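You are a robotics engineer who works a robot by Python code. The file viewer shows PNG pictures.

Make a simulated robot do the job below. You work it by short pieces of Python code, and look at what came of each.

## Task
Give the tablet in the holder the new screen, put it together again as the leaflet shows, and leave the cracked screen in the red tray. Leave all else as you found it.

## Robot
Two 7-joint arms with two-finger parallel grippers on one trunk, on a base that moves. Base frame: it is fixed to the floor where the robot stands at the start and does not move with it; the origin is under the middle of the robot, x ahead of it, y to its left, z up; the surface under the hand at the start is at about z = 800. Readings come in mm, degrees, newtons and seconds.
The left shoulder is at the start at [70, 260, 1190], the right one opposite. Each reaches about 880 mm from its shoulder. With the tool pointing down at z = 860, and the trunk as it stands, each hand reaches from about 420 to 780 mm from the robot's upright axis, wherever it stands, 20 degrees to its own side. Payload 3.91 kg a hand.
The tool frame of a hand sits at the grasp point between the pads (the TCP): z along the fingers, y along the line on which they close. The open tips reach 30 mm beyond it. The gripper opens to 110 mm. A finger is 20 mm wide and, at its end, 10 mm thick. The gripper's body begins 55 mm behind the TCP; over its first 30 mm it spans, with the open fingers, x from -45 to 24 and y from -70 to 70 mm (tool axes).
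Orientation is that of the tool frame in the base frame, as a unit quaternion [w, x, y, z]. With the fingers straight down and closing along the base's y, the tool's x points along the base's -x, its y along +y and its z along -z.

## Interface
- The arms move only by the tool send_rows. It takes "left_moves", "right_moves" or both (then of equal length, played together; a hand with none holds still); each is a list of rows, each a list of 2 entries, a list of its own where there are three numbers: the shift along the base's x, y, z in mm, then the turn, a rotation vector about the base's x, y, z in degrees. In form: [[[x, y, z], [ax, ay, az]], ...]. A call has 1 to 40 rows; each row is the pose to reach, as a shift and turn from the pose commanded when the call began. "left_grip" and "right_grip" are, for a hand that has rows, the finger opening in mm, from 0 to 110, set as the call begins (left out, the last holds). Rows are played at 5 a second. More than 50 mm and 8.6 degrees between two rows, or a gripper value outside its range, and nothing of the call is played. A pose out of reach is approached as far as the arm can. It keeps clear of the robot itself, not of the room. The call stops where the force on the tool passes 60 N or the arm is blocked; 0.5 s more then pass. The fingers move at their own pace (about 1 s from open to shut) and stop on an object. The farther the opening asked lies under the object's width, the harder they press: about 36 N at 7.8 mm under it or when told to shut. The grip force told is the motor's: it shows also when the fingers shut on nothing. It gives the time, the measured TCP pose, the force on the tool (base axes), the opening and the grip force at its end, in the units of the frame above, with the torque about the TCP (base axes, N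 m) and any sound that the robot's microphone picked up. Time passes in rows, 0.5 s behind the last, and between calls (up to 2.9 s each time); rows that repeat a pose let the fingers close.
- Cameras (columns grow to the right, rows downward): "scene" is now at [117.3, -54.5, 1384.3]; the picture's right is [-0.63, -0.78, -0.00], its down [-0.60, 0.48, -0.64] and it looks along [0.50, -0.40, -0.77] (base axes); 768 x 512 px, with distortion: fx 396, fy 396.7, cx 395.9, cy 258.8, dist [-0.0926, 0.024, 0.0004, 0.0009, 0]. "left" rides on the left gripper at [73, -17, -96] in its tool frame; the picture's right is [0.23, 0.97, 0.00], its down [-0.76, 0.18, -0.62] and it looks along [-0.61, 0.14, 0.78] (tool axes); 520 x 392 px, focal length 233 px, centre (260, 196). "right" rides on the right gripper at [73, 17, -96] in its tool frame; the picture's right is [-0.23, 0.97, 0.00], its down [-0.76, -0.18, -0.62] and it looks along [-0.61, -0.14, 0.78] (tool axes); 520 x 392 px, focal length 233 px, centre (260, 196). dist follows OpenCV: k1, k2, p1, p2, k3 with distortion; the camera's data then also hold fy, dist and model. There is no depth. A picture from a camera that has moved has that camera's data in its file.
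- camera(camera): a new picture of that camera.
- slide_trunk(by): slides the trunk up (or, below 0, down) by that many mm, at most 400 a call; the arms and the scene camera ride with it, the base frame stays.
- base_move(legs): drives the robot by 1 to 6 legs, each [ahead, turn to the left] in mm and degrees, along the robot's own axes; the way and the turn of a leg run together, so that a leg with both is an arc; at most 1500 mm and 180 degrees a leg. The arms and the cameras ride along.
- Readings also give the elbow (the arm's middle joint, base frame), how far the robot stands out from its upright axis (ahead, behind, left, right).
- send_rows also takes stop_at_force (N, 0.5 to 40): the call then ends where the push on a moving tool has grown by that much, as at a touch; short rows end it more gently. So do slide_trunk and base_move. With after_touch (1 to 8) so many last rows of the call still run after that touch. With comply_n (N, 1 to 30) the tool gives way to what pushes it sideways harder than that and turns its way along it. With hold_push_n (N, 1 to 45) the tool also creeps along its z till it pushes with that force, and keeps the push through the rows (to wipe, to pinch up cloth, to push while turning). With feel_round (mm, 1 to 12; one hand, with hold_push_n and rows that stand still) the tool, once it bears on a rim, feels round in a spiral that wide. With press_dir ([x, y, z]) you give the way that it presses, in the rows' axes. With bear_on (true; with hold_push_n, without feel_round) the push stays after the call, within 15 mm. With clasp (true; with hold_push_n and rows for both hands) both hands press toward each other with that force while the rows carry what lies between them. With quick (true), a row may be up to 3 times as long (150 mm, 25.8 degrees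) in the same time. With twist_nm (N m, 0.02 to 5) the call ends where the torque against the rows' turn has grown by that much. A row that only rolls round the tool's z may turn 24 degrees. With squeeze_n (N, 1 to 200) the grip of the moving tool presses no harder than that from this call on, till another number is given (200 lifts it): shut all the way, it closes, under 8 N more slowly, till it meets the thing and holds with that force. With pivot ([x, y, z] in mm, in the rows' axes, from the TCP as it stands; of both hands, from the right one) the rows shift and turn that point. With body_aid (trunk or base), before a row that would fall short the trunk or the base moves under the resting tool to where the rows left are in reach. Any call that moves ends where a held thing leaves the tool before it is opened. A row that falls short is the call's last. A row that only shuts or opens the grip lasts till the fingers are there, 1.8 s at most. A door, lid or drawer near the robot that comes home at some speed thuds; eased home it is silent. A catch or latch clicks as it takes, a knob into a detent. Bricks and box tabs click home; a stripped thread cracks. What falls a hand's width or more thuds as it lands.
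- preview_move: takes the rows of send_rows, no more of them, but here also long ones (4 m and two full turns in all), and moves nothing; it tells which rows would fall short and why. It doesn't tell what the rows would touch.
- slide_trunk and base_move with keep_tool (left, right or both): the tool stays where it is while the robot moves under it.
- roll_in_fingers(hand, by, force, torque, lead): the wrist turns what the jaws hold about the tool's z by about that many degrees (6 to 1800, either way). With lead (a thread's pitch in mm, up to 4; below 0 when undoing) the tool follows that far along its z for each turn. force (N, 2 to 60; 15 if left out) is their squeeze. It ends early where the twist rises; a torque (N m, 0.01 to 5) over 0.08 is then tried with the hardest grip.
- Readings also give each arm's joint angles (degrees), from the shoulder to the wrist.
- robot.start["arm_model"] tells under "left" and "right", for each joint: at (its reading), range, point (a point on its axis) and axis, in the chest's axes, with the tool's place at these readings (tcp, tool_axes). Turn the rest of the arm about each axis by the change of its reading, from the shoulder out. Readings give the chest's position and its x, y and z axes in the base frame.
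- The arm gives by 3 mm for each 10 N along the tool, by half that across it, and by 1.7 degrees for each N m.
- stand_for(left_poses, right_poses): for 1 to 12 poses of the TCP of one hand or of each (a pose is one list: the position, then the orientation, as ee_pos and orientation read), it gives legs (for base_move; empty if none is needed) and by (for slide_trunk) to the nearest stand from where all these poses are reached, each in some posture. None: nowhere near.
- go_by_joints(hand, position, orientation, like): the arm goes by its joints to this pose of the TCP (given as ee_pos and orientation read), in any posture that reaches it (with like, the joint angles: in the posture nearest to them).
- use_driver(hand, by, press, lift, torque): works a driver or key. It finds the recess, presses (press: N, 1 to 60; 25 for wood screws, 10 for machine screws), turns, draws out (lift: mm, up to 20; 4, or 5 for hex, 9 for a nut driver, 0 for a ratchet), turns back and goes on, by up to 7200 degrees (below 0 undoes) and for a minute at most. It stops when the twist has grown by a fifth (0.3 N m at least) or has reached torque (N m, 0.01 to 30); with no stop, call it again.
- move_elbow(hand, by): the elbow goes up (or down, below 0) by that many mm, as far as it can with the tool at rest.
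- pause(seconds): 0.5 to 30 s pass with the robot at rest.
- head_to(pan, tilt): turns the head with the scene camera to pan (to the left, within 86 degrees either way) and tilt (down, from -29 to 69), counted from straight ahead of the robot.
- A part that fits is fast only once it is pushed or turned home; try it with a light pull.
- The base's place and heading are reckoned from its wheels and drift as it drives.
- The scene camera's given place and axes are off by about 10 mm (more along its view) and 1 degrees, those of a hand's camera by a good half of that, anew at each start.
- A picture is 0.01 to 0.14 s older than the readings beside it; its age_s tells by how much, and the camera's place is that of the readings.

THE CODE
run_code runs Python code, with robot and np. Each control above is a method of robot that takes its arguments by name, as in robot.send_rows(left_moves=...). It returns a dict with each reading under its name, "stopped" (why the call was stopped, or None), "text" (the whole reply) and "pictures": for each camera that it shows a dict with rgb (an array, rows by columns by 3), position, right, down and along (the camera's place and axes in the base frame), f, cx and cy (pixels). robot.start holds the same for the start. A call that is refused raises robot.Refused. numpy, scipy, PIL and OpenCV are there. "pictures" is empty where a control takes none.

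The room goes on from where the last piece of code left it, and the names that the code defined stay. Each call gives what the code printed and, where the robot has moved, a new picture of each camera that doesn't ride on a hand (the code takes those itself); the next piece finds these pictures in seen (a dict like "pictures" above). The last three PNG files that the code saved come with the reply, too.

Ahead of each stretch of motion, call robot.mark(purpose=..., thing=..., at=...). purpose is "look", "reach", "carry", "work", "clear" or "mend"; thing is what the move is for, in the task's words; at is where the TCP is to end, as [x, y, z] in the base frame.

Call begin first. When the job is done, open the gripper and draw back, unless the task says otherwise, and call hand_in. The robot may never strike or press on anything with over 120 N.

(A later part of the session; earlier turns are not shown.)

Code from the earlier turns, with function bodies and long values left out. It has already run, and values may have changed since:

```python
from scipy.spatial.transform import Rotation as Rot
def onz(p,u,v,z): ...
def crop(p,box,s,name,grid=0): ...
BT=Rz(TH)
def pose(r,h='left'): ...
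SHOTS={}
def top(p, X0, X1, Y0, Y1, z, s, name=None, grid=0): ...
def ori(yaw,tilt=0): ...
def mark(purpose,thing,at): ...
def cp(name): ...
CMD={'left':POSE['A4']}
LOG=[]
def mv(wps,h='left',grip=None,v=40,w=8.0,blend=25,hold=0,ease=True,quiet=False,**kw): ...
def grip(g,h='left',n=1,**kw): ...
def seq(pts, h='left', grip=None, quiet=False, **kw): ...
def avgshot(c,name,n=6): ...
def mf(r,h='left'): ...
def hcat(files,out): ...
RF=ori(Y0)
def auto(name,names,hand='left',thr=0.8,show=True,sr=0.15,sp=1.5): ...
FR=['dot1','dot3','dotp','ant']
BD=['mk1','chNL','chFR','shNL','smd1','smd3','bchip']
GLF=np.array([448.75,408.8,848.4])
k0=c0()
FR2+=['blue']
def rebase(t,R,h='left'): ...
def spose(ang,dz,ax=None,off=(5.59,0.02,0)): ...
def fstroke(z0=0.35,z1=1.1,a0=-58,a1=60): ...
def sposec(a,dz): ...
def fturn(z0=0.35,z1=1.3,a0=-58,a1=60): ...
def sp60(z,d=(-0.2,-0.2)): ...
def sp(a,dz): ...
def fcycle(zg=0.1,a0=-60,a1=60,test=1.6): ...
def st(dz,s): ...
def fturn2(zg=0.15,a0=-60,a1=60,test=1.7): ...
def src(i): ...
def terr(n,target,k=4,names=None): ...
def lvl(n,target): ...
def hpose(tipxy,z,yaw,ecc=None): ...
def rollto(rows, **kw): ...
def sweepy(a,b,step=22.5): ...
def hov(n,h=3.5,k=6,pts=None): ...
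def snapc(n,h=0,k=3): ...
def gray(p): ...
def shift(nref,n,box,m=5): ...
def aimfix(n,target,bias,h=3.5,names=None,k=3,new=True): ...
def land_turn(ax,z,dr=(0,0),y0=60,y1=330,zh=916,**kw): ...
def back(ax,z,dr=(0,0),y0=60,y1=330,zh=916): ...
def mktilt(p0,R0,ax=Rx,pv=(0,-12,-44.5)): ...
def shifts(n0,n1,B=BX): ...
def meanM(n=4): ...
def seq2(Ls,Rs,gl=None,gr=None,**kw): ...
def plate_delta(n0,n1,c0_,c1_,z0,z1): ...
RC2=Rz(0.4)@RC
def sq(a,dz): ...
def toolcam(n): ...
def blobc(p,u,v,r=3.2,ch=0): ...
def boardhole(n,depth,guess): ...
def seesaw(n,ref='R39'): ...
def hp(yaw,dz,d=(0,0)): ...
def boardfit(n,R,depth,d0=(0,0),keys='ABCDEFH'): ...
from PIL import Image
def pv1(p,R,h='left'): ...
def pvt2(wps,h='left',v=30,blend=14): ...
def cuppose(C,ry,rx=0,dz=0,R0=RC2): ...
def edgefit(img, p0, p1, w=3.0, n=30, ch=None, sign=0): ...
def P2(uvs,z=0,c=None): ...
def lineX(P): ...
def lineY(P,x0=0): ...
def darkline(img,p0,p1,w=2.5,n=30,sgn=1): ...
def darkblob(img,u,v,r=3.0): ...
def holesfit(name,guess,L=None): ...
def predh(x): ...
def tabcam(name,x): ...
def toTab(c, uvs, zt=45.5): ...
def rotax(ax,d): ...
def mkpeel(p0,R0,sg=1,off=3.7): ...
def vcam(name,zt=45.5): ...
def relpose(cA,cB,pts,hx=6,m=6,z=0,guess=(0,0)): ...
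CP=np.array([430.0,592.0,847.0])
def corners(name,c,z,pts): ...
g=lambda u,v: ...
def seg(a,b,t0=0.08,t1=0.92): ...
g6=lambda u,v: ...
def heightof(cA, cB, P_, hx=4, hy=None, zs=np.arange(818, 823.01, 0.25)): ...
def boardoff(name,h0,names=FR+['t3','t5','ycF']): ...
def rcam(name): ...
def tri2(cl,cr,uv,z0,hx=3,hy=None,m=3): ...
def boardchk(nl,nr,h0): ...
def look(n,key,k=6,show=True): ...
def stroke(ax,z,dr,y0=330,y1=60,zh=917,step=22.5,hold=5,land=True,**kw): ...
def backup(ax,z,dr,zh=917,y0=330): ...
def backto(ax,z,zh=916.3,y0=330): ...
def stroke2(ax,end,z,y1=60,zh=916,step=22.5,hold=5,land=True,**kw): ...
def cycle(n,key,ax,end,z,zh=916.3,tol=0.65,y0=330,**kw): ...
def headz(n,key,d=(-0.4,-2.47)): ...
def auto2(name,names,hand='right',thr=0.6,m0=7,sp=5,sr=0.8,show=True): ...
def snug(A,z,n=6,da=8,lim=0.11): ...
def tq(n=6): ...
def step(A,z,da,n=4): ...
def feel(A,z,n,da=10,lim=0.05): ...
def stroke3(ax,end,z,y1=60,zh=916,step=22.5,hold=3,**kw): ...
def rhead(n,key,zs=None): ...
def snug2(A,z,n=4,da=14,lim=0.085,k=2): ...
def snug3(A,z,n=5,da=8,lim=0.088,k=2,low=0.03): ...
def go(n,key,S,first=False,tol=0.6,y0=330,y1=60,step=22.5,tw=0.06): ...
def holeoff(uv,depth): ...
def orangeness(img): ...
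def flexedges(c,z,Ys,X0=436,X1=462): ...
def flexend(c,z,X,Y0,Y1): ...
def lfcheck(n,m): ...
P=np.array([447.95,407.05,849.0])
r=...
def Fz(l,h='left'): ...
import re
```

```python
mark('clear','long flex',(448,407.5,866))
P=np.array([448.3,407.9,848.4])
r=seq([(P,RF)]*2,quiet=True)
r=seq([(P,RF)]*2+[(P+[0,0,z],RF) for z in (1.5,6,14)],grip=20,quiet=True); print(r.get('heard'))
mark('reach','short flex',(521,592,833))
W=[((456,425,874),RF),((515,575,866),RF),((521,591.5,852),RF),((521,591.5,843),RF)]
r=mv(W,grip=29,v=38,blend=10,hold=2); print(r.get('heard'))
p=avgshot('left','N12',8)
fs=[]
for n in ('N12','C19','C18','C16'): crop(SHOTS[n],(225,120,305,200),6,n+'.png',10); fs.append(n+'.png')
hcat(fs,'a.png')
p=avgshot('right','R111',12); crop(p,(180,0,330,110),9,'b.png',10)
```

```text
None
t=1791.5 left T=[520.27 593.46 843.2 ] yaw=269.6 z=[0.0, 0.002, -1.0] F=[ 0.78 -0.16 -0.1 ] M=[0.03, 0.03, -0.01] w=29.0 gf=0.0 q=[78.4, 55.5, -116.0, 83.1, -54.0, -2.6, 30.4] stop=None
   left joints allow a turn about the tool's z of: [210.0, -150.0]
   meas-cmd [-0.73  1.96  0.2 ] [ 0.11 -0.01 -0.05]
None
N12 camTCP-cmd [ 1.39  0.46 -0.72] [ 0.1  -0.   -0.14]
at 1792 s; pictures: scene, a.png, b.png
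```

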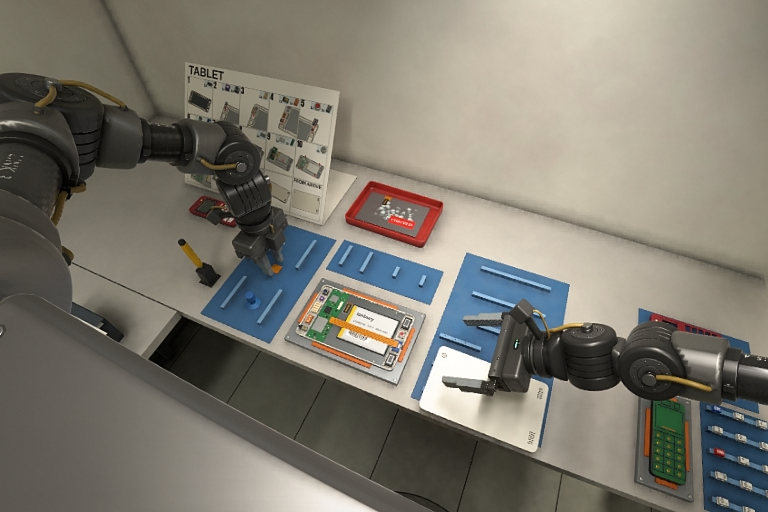

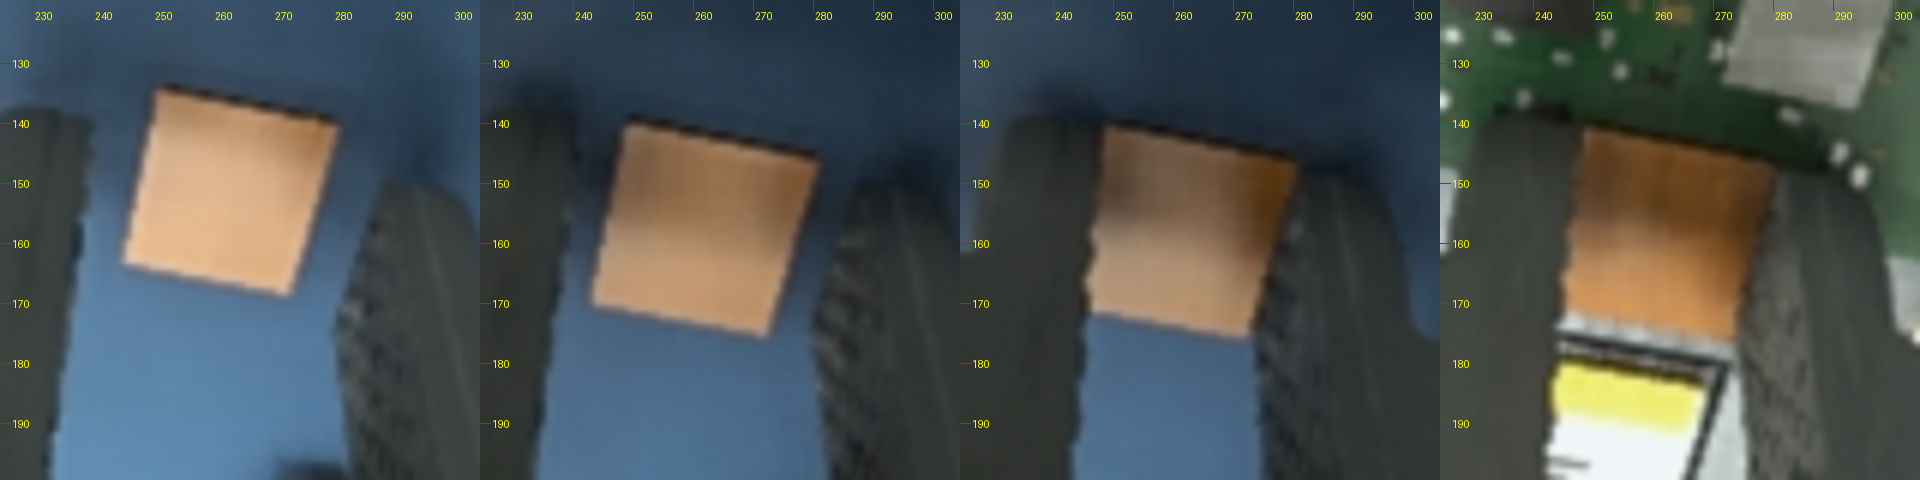

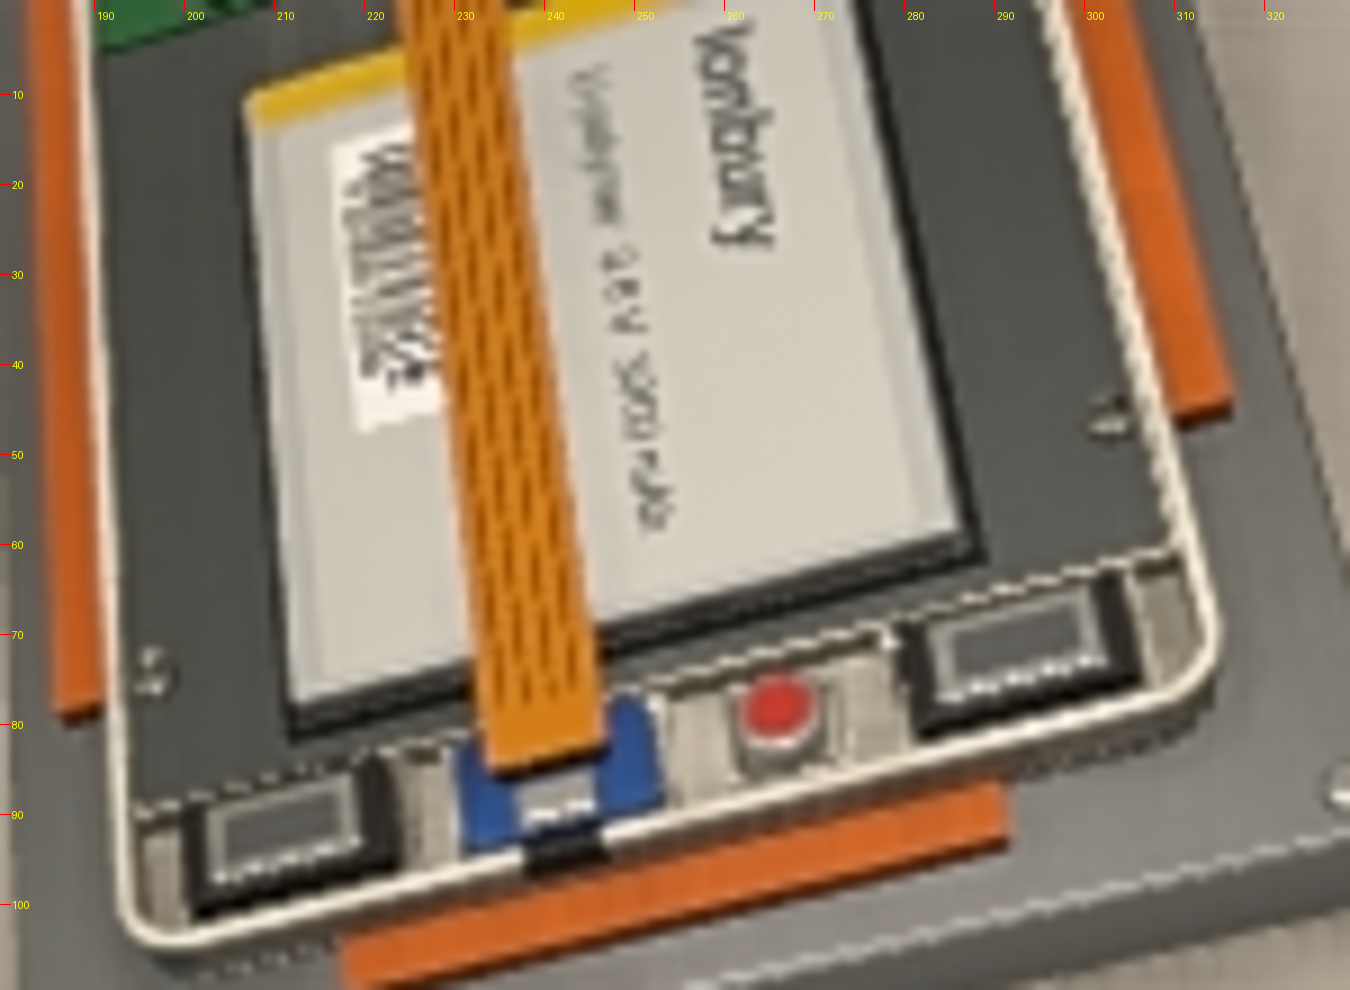

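```python
def quad(n,cs,ch=(1,0,-1)):
    img=SHOTS[n]['rgb']; cs=np.array(cs,float); L=[]
    for i in range(4):
        a,b=cs[i],cs[(i+1)%4]; e=edgefit(img,a+0.18*(b-a),b-0.18*(b-a),w=2.5,n=14,ch=ch); m=e.mean(0); d=np.linalg.svd(e-m)[2][0]; L.append((m,d))
    out=[]
    for i in range(4):
        (m1,d1),(m2,d2)=L[i-1],L[i]; t=np.linalg.solve(np.array([d1,-d2]).T,m2-m1); out.append(m1+t[0]*d1)
    return np.array(out)
def inhand(q,z):
    P=np.array([onz(k0,u,v,z) for u,v in q]); w=(np.linalg.norm(P[1]-P[0])+np.linalg.norm(P[2]-P[3]))/2; l=(np.linalg.norm(P[3]-P[0])+np.linalg.norm(P[2]-P[1]))/2
    d=(P[1]-P[0]+P[2]-P[3]); d2=(P[0]-P[3]+P[1]-P[2]); return P.mean(0),round(w,2),round(l,2),round(np.degrees(np.arctan2(-d[0],d[1])),2),round(np.degrees(np.arctan2(d2[1],d2[0])),2)
q12=quad('N12',[(249.3,134),(279.3,140.3),(271,168.7),(243.3,163.2)]); q19=quad('C19',[(248.5,140),(280.7,146.3),(272,175.6),(242.3,169.7)])
for z in (27,27.5,28): print('C19',inhand(q19,z))
for z in (37,38,39): print('N12',inhand(q12,z))
print(SHOTS['C19']['tcp'],SHOTS['N12']['tcp'])
c16=auto('C16',FR+FR2+BD,thr=0.7,sp=2.5,sr=0.25); print(c16['tcp'])
c14=auto('C14',FR+FR2+BD,thr=0.7,sp=2.5,sr=0.25); print(c14['tcp'])
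top(c14,470,502,388,424,820.4,16,'a.png',5)
```

```text
C19 (array([ 1.11, -0.12, 27.  ]), np.float64(20.31), np.float64(22.56), np.float64(-0.16), np.float64(-0.31))
C19 (array([ 0.82, -0.06, 27.5 ]), np.float64(20.38), np.float64(22.65), np.float64(-0.16), np.float64(-0.31))
C19 (array([ 0.54,  0.01, 28.  ]), np.float64(20.46), np.float64(22.74), np.float64(-0.16), np.float64(-0.31))
N12 (array([ 0.28,  0.67, 37.  ]), np.float64(20.12), np.float64(22.54), np.float64(-0.07), np.float64(-0.38))
N12 (array([-0.26,  0.8 , 38.  ]), np.float64(20.26), np.float64(22.7), np.float64(-0.07), np.float64(-0.38))
N12 (array([-0.79,  0.93, 39.  ]), np.float64(20.41), np.float64(22.86), np.float64(-0.07), np.float64(-0.38))
[522.88 591.71 832.3 ] [520.27 593.46 843.2 ]
C16 true-cmd [ 0.17 -1.3  -1.13  0.01 -0.03 -0.06] res px {'dot1': [-0.1, -0.1], 'dot3': [0.0, -0.1], 'dotp': [0.1, 0.0], 'ant': [-0.2, 0.1], 'mk1': [0.0, 0.1], 'chNL': [0.0, 0.2], 'chFR': [-0.1, -0.2], 'shNL': [0.1, -0.1], 'smd1': [-0.1, 0.0], 'smd3': [0.1, -0.0]}
[485.47 405.8  847.47]
C14 true-cmd [ 0.71 -1.21 -2.04  0.02  0.04 -0.03] res px {'dot1': [-0.1, -0.1], 'dot3': [0.1, -0.1], 'dotp': [0.2, 0.1], 'ant': [-0.1, 0.3], 'mk1': [-0.1, 0.1], 'chNL': [-0.1, 0.2], 'chFR': [0.1, -0.3], 'shNL': [0.1, -0.2], 'smd1': [0.1, -0.1], 'smd3': [-0.2, -0.0]}
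[486.71 405.79 855.96]
at 1792 s; pictures: a.png
```

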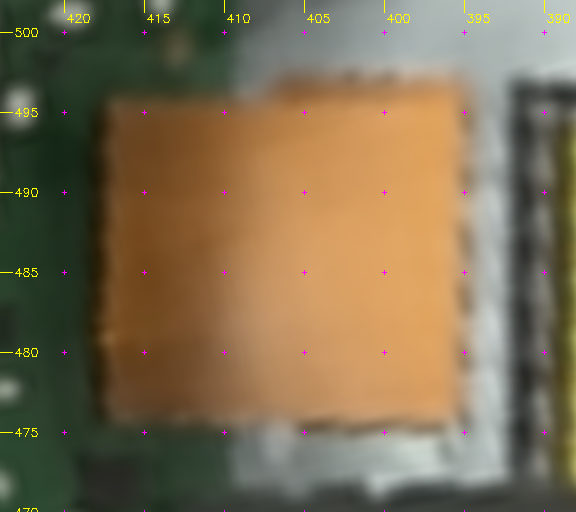

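```python
P=np.array([521.6,590.8,832.9])
r=seq([(P+[-0.2,0.2,7],RF),(P+[0,0,3.2],RF),(P+[0,0,1],RF),(P,RF),(P,RF),(P,RF),(P,RF)]); print(mf(r))
p=avgshot('left','N13',8); q=quad('N13',q19)
for z in (27,27.5,28): print(inhand(q,z))
crop(p,(225,120,305,200),8,'a.png',10)
```

```text
t=1793.0 left T=[521.72 592.56 832.  ] yaw=269.6 z=[0.0, 0.004, -1.0] F=[-0.67 -0.27  0.8 ] M=[0.02, 0.01, 0.0] w=29.0 gf=0.0 q=[77.1, 54.7, -116.0, 81.8, -52.9, -2.7, 30.1] stop=None
   left joints allow a turn about the tool's z of: [210.0, -150.0]
   meas-cmd [ 0.12  1.76 -0.9 ] [ 0.23 -0.02 -0.05]
[ 0.17 -0.32 -0.01]
N13 camTCP-cmd [ 0.75  0.37 -2.5 ] [ 0.17 -0.06 -0.02]
(array([ 1.1,  0. , 27. ]), np.float64(20.3), np.float64(22.55), np.float64(-0.13), np.float64(-0.31))
(array([ 0.81,  0.07, 27.5 ]), np.float64(20.37), np.float64(22.63), np.float64(-0.13), np.float64(-0.31))
(array([ 0.53,  0.13, 28.  ]), np.float64(20.45), np.float64(22.72), np.float64(-0.13), np.float64(-0.31))
at 1793 s; pictures: scene, a.png
```

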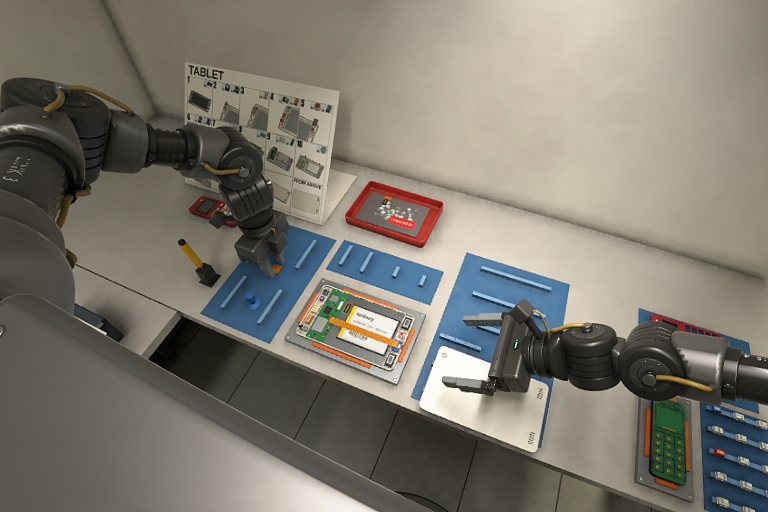

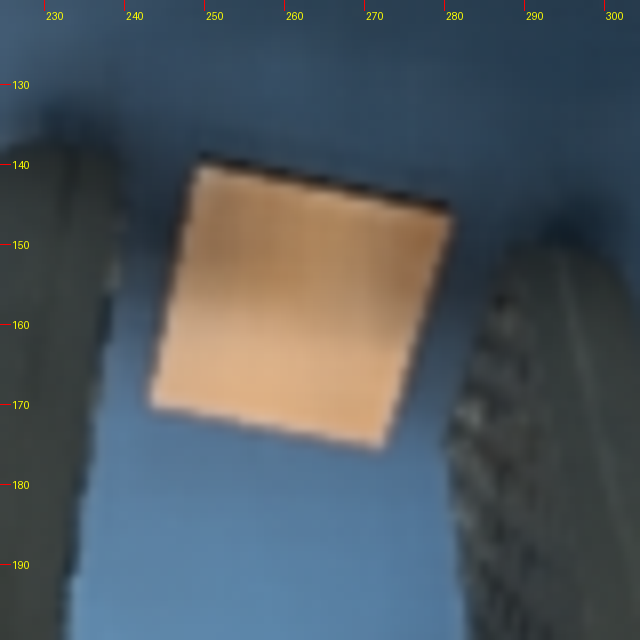

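```python
r=grip(0,squeeze_n=25)
p=avgshot('left','N14',6)
w=r['left_grip_width']
if 18.5<w<21:
    mark('carry','short flex',(485.3,406,848))
    W=[((521.6,590.8,846),RF),((517,572,866),RF),((492,440,874),RF),((485.2,406,864),RF),((485.0,405.6,853),RF)]
    r=mv(W,v=36,blend=10,hold=3)
    p=avgshot('left','N15',8); c=auto('N15',FR+FR2+BD,thr=0.7,sp=2.5,sr=0.25); print('tcp-target',c['tcp']-c16['tcp'],np.degrees(Rot.from_matrix(c['R']@c16['R'].T).as_rotvec()))
    fs=[]
    for n in ('N14','N15','C17','C16'): crop(SHOTS[n],(225,120,305,200),6,n+'.png',10); fs.append(n+'.png')
    hcat(fs,'a.png')
    for n in ('N14','N15','C17','C16','C18'):
        e=edgefit(SHOTS[n]['rgb'],(252,141.3),(277,146.4),w=2.5,n=12,ch=(1,0,-1)); e2=edgefit(SHOTS[n]['rgb'],(248,171.8),(269,175.5),w=2.5,n=12,ch=(1,0,-1)); print(n,np.polyval(np.polyfit(e[:,0],e[:,1],1),[252,277]),np.polyval(np.polyfit(e2[:,0],e2[:,1],1),[248,269]))
```

```text
t=1794.3 left T=[520.35 591.3  833.1 ] yaw=269.6 z=[0.0, 0.002, -1.0] F=[0.14 0.69 0.1 ] M=[0.03, 0.01, 0.0] w=19.5 gf=21.5 q=[77.0, 54.6, -116.0, 81.6, -52.8, -2.5, 29.9] stop=None
   left joints allow a turn about the tool's z of: [210.0, -150.0]
N14 camTCP-cmd [ 1.15  0.79 -2.7 ] [ 0.17 -0.05  0.01]
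t=1796.4 left T=[485.28 408.63 853.9 ] yaw=269.6 z=[0.0, 0.002, -1.0] F=[ 0.51 -0.51  0.  ] M=[0.02, -0.04, 0.01] w=19.5 gf=21.0 q=[78.0, 41.0, -113.2, 103.5, -61.5, -15.9, 62.5] stop=None
   left joints allow a turn about the tool's z of: [240.0, -110.0]
   meas-cmd [0.28 3.03 0.9 ] [ 0.11 -0.01 -0.05]
N15 camTCP-cmd [ 0.49  2.25 -0.54] [ 0.12 -0.05 -0.2 ]
N15 true-cmd [ 0.71  1.84 -0.02  0.12 -0.13  0.09] res px {'dot1': [-0.5, -0.1], 'dot3': [-0.3, -0.1], 'dotp': [0.5, -1.0], 'ant': [0.0, 0.2], 'mk1': [0.5, 0.1], 'chNL': [0.0, 0.4], 'chFR': [-0.3, 0.0], 'shNL': [0.2, -0.1], 'smd1': [-0.1, -0.1], 'smd3': [0.0, 0.3]}
tcp-target [0.24 1.63 5.51] [ 0.11 -0.1   0.15]
N14 [140.3  145.52] [171.54 175.28]
N15 [140.36 145.31] [171.19 174.87]
C17 [140.71 145.54] [171.88 175.71]
C16 [140.88 146.  ] [171.87 175.76]
C18 [140.29 145.46] [171.72 175.53]
at 1796 s; pictures: scene, a.png
```

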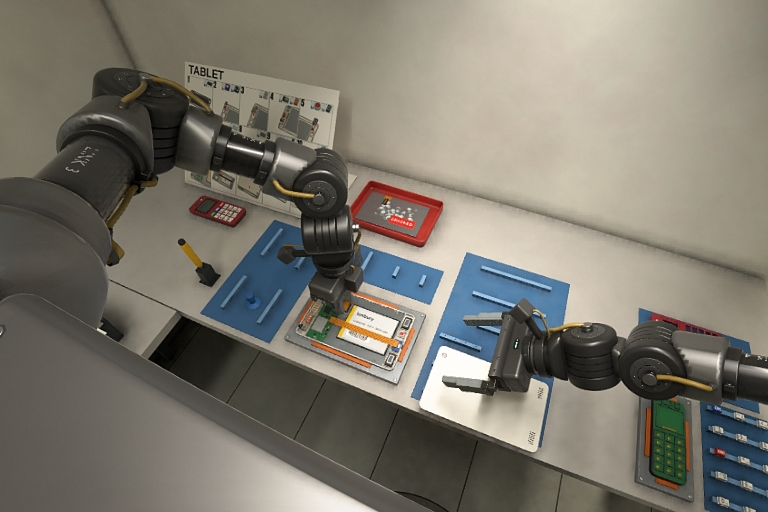

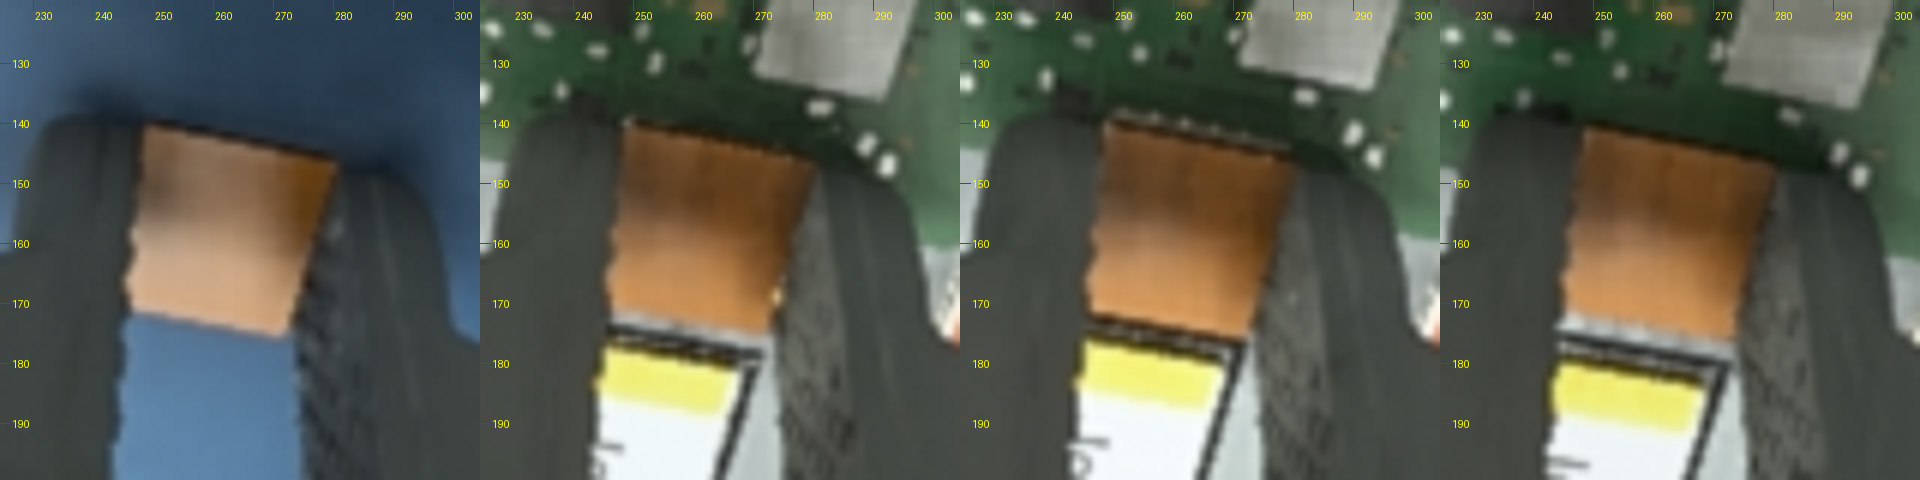

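```python
P=np.array([484.9,404.5,849.8])
r=seq([(P+[0,0.5,2.0],RF),(P+[0,0,0.7],RF),(P,RF),(P,RF),(P,RF)],quiet=True); print(mf(r),r.get('heard'))
def sfcheck(n):
    p=avgshot('left',n,8); c=auto(n,FR+FR2+BD,thr=0.7,sp=2.5,sr=0.25,show=False); print('tcp-target',c['tcp']-c16['tcp'],np.degrees(Rot.from_matrix(c['R']@c16['R'].T).as_rotvec()))
    shifts('C16',n,{'chip':(270,110,300,138),'bchip':(222,100,250,128),'bat':(246,174,272,196)})
    crop(p,(215,100,315,200),7,'t1.png',10); crop(SHOTS['C16'],(215,100,315,200),7,'t2.png',10); hcat(['t1.png','t2.png'],'a.png'); return c
c=sfcheck('N16')
```

```text
[0.02 0.03 1.72] snap
N16 camTCP-cmd [ 1.2   1.12 -2.03] [ 0.11 -0.03 -0.07]
tcp-target [0.36 0.34 1.97] [ 0.08 -0.11  0.22]
  chip           [-1. -1.] 0.96
  bchip          [-0.5 -0.8] 0.97
  bat            [-0.5 -1. ] 0.95
at 1798 s; pictures: scene, a.png
```

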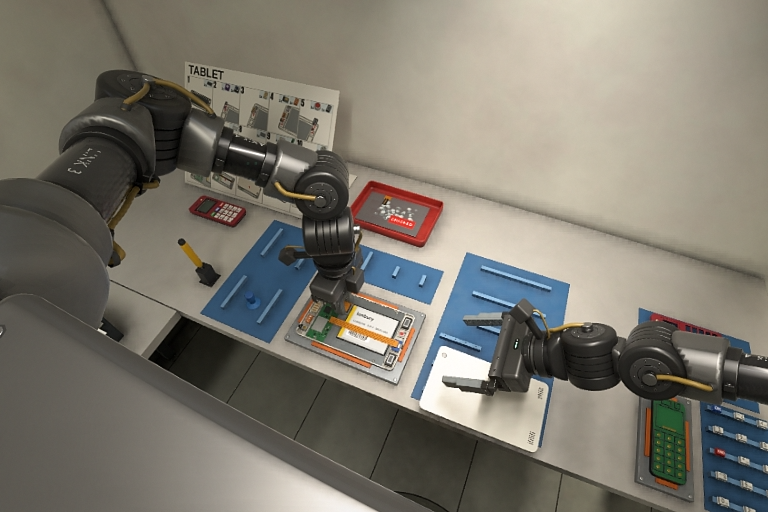

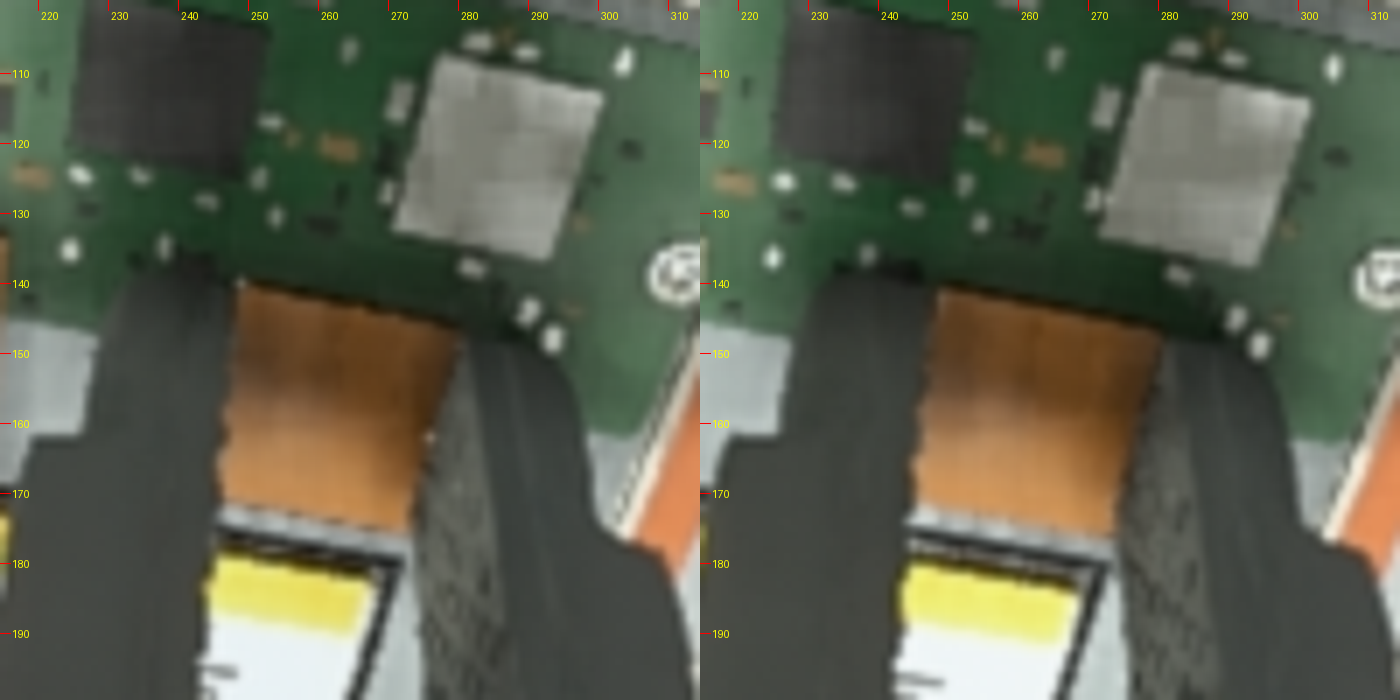

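```python
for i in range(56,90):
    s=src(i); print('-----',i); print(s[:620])
for cm,l in LOG:
    if 85<l['clock']<135: print('%.1f'%l['clock'],np.round(cm[0],1),'L',np.round(BT.T@np.array(l['left_ee_pos']),1),'F',np.round(Fz(l),1),'Fr',np.round(Fz(l,'right')[2],1),l.get('heard'))
```

```text
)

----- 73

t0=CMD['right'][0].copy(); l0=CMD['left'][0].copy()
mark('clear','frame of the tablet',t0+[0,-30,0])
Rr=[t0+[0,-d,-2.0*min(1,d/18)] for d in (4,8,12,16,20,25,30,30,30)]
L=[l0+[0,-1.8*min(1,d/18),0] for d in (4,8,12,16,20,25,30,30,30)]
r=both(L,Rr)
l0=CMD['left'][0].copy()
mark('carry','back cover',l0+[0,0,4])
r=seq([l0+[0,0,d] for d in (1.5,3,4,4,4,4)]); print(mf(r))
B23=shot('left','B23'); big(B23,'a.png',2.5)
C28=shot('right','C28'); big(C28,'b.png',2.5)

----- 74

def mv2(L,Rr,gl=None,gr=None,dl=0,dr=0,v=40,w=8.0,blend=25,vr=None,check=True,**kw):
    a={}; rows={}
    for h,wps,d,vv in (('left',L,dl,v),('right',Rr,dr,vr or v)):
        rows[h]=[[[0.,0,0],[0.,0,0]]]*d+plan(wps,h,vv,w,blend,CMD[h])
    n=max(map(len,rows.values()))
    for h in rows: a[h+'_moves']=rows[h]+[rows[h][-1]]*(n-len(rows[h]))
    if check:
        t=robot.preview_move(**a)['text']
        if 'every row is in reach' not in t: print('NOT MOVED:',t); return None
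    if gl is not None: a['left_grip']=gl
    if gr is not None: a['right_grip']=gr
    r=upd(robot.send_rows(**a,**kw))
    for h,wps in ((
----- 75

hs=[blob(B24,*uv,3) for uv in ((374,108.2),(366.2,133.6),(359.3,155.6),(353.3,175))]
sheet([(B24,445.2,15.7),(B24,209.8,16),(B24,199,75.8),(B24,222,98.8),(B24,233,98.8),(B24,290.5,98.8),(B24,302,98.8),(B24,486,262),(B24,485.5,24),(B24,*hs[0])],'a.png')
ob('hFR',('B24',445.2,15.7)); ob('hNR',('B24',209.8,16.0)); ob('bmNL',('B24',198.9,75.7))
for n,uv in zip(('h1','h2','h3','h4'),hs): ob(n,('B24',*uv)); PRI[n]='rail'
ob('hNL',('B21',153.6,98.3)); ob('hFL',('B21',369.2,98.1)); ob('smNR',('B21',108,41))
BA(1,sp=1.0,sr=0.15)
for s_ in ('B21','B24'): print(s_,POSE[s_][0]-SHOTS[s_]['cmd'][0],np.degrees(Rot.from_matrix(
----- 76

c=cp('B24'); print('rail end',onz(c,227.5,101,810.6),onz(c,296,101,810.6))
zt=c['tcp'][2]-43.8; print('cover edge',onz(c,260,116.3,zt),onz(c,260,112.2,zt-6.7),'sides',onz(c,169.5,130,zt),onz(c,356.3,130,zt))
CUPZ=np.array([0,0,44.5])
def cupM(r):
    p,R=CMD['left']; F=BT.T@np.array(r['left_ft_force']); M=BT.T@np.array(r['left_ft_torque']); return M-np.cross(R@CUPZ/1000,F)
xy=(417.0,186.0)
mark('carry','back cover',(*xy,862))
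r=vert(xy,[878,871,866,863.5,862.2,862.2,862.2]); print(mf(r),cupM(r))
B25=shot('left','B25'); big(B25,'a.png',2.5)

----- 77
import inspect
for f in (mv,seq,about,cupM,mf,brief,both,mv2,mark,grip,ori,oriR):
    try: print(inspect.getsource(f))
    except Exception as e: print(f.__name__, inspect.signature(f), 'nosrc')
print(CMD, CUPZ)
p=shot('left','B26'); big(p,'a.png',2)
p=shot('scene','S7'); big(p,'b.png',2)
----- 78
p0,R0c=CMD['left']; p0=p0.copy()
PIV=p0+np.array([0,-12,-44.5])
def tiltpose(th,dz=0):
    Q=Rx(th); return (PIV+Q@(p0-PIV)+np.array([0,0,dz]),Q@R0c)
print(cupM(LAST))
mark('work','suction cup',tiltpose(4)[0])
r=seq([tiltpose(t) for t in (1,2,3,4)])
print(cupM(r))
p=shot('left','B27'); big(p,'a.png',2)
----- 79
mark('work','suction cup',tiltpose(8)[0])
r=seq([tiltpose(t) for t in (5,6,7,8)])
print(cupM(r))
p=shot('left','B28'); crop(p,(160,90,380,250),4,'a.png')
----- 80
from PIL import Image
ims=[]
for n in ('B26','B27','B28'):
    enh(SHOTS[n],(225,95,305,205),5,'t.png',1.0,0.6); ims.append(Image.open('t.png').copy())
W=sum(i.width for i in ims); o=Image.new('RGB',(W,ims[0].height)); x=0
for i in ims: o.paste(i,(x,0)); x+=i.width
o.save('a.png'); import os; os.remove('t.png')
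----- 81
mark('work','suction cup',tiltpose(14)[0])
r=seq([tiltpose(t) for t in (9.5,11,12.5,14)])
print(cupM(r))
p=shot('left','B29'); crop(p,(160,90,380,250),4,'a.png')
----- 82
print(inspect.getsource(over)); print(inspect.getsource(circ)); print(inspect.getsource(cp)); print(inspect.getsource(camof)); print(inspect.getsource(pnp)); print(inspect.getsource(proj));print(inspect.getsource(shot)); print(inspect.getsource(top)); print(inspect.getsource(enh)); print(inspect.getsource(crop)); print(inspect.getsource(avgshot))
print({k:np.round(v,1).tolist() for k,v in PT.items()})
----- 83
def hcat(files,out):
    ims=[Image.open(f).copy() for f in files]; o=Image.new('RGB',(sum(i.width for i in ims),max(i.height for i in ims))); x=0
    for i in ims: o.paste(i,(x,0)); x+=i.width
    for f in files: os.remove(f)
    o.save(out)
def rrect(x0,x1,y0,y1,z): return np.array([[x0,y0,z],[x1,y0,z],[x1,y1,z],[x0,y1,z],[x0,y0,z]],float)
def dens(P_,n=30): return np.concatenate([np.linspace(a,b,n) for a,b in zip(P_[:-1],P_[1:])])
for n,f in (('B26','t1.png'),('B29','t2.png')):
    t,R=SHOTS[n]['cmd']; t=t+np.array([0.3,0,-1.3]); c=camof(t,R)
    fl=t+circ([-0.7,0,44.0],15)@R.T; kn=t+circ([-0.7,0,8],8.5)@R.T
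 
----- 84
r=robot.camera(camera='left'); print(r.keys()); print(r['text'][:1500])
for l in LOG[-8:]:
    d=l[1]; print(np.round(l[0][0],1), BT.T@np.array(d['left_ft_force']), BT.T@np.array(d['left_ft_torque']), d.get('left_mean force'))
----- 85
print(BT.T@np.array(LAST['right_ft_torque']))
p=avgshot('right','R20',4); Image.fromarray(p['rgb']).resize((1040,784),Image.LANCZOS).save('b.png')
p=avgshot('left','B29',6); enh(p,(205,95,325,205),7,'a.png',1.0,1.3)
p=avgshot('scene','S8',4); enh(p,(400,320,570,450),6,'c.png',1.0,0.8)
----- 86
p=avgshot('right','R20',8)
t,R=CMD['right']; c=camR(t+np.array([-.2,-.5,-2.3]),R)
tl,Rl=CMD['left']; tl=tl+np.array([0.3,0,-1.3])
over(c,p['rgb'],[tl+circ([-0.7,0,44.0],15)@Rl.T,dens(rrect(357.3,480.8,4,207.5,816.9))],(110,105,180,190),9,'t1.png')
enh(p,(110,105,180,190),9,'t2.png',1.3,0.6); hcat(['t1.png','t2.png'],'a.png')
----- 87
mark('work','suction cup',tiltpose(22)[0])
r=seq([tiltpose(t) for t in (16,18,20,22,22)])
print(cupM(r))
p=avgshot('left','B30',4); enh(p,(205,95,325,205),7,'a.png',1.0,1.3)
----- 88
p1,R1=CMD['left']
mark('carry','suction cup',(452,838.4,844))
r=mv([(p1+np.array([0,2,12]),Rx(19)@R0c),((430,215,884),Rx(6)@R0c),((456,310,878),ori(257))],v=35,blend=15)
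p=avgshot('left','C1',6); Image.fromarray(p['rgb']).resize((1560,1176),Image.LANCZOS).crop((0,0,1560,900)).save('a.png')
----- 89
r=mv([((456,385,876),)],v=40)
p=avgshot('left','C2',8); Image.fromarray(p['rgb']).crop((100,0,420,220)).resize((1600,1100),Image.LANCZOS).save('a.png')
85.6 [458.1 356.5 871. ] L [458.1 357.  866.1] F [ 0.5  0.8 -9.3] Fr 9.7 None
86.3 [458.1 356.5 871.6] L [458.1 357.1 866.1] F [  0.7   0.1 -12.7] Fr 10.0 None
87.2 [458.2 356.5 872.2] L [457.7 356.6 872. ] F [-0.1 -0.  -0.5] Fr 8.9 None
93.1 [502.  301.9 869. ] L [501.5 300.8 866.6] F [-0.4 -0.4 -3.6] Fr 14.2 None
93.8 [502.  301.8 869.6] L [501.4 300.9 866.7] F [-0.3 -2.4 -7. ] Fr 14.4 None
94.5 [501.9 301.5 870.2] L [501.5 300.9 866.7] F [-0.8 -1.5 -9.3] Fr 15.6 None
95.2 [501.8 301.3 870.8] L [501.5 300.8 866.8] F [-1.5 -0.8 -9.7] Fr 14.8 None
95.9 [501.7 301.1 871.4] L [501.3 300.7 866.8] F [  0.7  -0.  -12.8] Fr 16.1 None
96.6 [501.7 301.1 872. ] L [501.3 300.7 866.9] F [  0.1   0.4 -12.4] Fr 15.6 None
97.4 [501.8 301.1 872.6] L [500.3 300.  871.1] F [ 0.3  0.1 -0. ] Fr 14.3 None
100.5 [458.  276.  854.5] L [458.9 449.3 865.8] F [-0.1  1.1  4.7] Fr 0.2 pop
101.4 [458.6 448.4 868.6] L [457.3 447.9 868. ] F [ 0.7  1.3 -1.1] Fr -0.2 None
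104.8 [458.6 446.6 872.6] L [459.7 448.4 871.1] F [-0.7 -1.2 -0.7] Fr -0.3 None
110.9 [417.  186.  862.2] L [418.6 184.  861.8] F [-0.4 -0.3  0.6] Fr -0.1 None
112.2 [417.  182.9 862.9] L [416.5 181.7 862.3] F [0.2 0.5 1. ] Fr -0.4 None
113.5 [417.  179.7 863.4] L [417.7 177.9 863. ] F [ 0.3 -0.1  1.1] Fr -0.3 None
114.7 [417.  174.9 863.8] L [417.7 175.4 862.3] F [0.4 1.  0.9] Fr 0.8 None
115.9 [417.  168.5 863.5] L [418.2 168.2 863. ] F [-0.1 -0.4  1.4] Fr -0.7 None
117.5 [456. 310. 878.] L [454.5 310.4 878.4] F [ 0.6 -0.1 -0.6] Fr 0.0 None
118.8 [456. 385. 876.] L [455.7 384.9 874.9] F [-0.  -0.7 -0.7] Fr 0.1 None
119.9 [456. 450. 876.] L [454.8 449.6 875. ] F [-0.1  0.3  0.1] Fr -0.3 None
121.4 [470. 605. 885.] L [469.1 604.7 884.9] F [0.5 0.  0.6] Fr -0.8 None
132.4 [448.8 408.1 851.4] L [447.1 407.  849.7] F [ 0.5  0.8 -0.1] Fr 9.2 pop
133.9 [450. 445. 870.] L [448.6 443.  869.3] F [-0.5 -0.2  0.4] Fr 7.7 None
at 1798 s; pictures: none, as the robot has not moved
```

```python
P=CMD['left'][0].copy()
mark('clear','short flex',P+[0,0,16])
r=seq([(P,RF)]*2+[(P+[0,0.2,z],RF) for z in (1.5,6,14)],grip=27,squeeze_n=200,quiet=True); print(r.get('heard'))
mark('reach','suction cup',CP)
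r=mv([((478,415,880),ori(265)),((462,440,895),RC2)],grip=29,v=25,blend=8,hold=1); print(r.get('heard'))
p=avgshot('left','N17',10); c=auto('N17',FR+FR2+BD,thr=0.7,sp=2.5,sr=0.25)
Image.fromarray(p['rgb']).crop((110,40,410,260)).resize((1500,1100),Image.LANCZOS).save('a.png')
top(c,395,522,380,470,820.4,8,'t1.png',10); top(cp('C3'),395,522,380,470,820.4,8,'t2.png',10); hcat(['t1.png','t2.png'],'b.png')
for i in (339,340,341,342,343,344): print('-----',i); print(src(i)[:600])
```

```text
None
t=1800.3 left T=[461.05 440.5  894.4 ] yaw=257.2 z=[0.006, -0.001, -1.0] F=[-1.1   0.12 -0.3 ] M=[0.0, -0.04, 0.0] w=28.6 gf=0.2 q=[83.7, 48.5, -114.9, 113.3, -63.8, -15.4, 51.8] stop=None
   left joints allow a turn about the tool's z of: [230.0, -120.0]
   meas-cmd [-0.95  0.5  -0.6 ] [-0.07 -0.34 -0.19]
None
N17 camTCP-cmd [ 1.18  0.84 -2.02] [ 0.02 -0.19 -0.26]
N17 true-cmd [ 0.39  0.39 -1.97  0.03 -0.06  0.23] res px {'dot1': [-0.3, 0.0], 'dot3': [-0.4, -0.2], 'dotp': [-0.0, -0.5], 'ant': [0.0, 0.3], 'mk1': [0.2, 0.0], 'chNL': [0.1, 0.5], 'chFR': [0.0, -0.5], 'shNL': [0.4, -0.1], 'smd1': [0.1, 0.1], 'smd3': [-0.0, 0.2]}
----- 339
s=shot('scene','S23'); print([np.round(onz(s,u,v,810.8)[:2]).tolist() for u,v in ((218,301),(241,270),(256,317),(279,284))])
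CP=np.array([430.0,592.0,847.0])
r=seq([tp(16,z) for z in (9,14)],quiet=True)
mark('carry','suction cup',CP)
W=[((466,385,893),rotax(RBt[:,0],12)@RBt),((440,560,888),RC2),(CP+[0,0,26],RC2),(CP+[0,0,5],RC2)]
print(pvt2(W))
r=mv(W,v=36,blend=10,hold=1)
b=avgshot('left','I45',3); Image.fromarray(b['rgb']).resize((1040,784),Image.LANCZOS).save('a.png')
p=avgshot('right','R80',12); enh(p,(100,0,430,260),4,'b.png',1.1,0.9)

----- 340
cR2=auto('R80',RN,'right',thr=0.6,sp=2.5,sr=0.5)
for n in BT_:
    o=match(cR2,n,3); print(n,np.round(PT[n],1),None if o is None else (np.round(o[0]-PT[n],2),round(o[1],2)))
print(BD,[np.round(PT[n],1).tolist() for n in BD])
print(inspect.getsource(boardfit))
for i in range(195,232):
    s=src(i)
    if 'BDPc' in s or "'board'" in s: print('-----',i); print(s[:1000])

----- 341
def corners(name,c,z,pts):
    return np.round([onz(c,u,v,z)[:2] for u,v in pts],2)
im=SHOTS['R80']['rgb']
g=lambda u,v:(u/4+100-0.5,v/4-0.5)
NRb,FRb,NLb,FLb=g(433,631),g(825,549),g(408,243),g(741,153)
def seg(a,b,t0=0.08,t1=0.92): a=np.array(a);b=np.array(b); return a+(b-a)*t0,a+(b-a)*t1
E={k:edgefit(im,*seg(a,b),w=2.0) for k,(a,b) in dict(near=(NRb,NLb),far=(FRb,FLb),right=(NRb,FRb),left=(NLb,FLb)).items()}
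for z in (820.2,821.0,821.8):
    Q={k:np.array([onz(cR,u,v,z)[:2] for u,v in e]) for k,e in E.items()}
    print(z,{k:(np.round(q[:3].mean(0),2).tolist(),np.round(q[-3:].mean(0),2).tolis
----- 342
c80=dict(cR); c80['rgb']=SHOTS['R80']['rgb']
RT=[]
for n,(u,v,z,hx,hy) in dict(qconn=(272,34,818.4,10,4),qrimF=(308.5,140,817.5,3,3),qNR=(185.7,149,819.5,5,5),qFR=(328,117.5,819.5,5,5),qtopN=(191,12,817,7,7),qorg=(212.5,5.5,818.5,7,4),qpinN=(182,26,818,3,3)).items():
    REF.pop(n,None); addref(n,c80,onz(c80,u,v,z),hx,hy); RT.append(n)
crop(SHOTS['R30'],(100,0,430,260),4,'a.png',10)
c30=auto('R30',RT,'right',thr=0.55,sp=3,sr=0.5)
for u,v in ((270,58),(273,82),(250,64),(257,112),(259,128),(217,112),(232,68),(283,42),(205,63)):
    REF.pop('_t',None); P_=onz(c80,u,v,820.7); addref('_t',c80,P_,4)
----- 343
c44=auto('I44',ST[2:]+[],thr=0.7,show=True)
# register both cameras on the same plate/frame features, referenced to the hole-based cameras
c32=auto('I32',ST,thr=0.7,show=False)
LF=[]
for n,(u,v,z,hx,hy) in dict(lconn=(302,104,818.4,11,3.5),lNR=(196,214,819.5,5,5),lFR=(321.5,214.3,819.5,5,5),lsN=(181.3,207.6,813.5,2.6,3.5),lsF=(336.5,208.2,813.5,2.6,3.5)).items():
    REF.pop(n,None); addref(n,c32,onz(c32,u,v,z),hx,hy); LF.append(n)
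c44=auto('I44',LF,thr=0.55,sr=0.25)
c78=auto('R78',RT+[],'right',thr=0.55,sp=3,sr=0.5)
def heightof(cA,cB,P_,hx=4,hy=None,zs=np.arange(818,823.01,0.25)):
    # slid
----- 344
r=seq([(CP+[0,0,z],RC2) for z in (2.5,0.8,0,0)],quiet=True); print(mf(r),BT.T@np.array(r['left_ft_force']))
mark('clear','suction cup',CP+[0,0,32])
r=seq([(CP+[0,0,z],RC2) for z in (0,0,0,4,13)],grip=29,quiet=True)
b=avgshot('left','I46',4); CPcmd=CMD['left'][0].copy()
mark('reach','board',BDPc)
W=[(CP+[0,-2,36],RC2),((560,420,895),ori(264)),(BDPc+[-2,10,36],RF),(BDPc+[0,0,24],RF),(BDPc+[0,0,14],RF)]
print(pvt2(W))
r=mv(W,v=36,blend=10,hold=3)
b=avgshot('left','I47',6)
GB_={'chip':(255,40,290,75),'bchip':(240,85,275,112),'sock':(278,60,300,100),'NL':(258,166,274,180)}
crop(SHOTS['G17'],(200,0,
at 1800 s; pictures: scene, a.png, b.png
```

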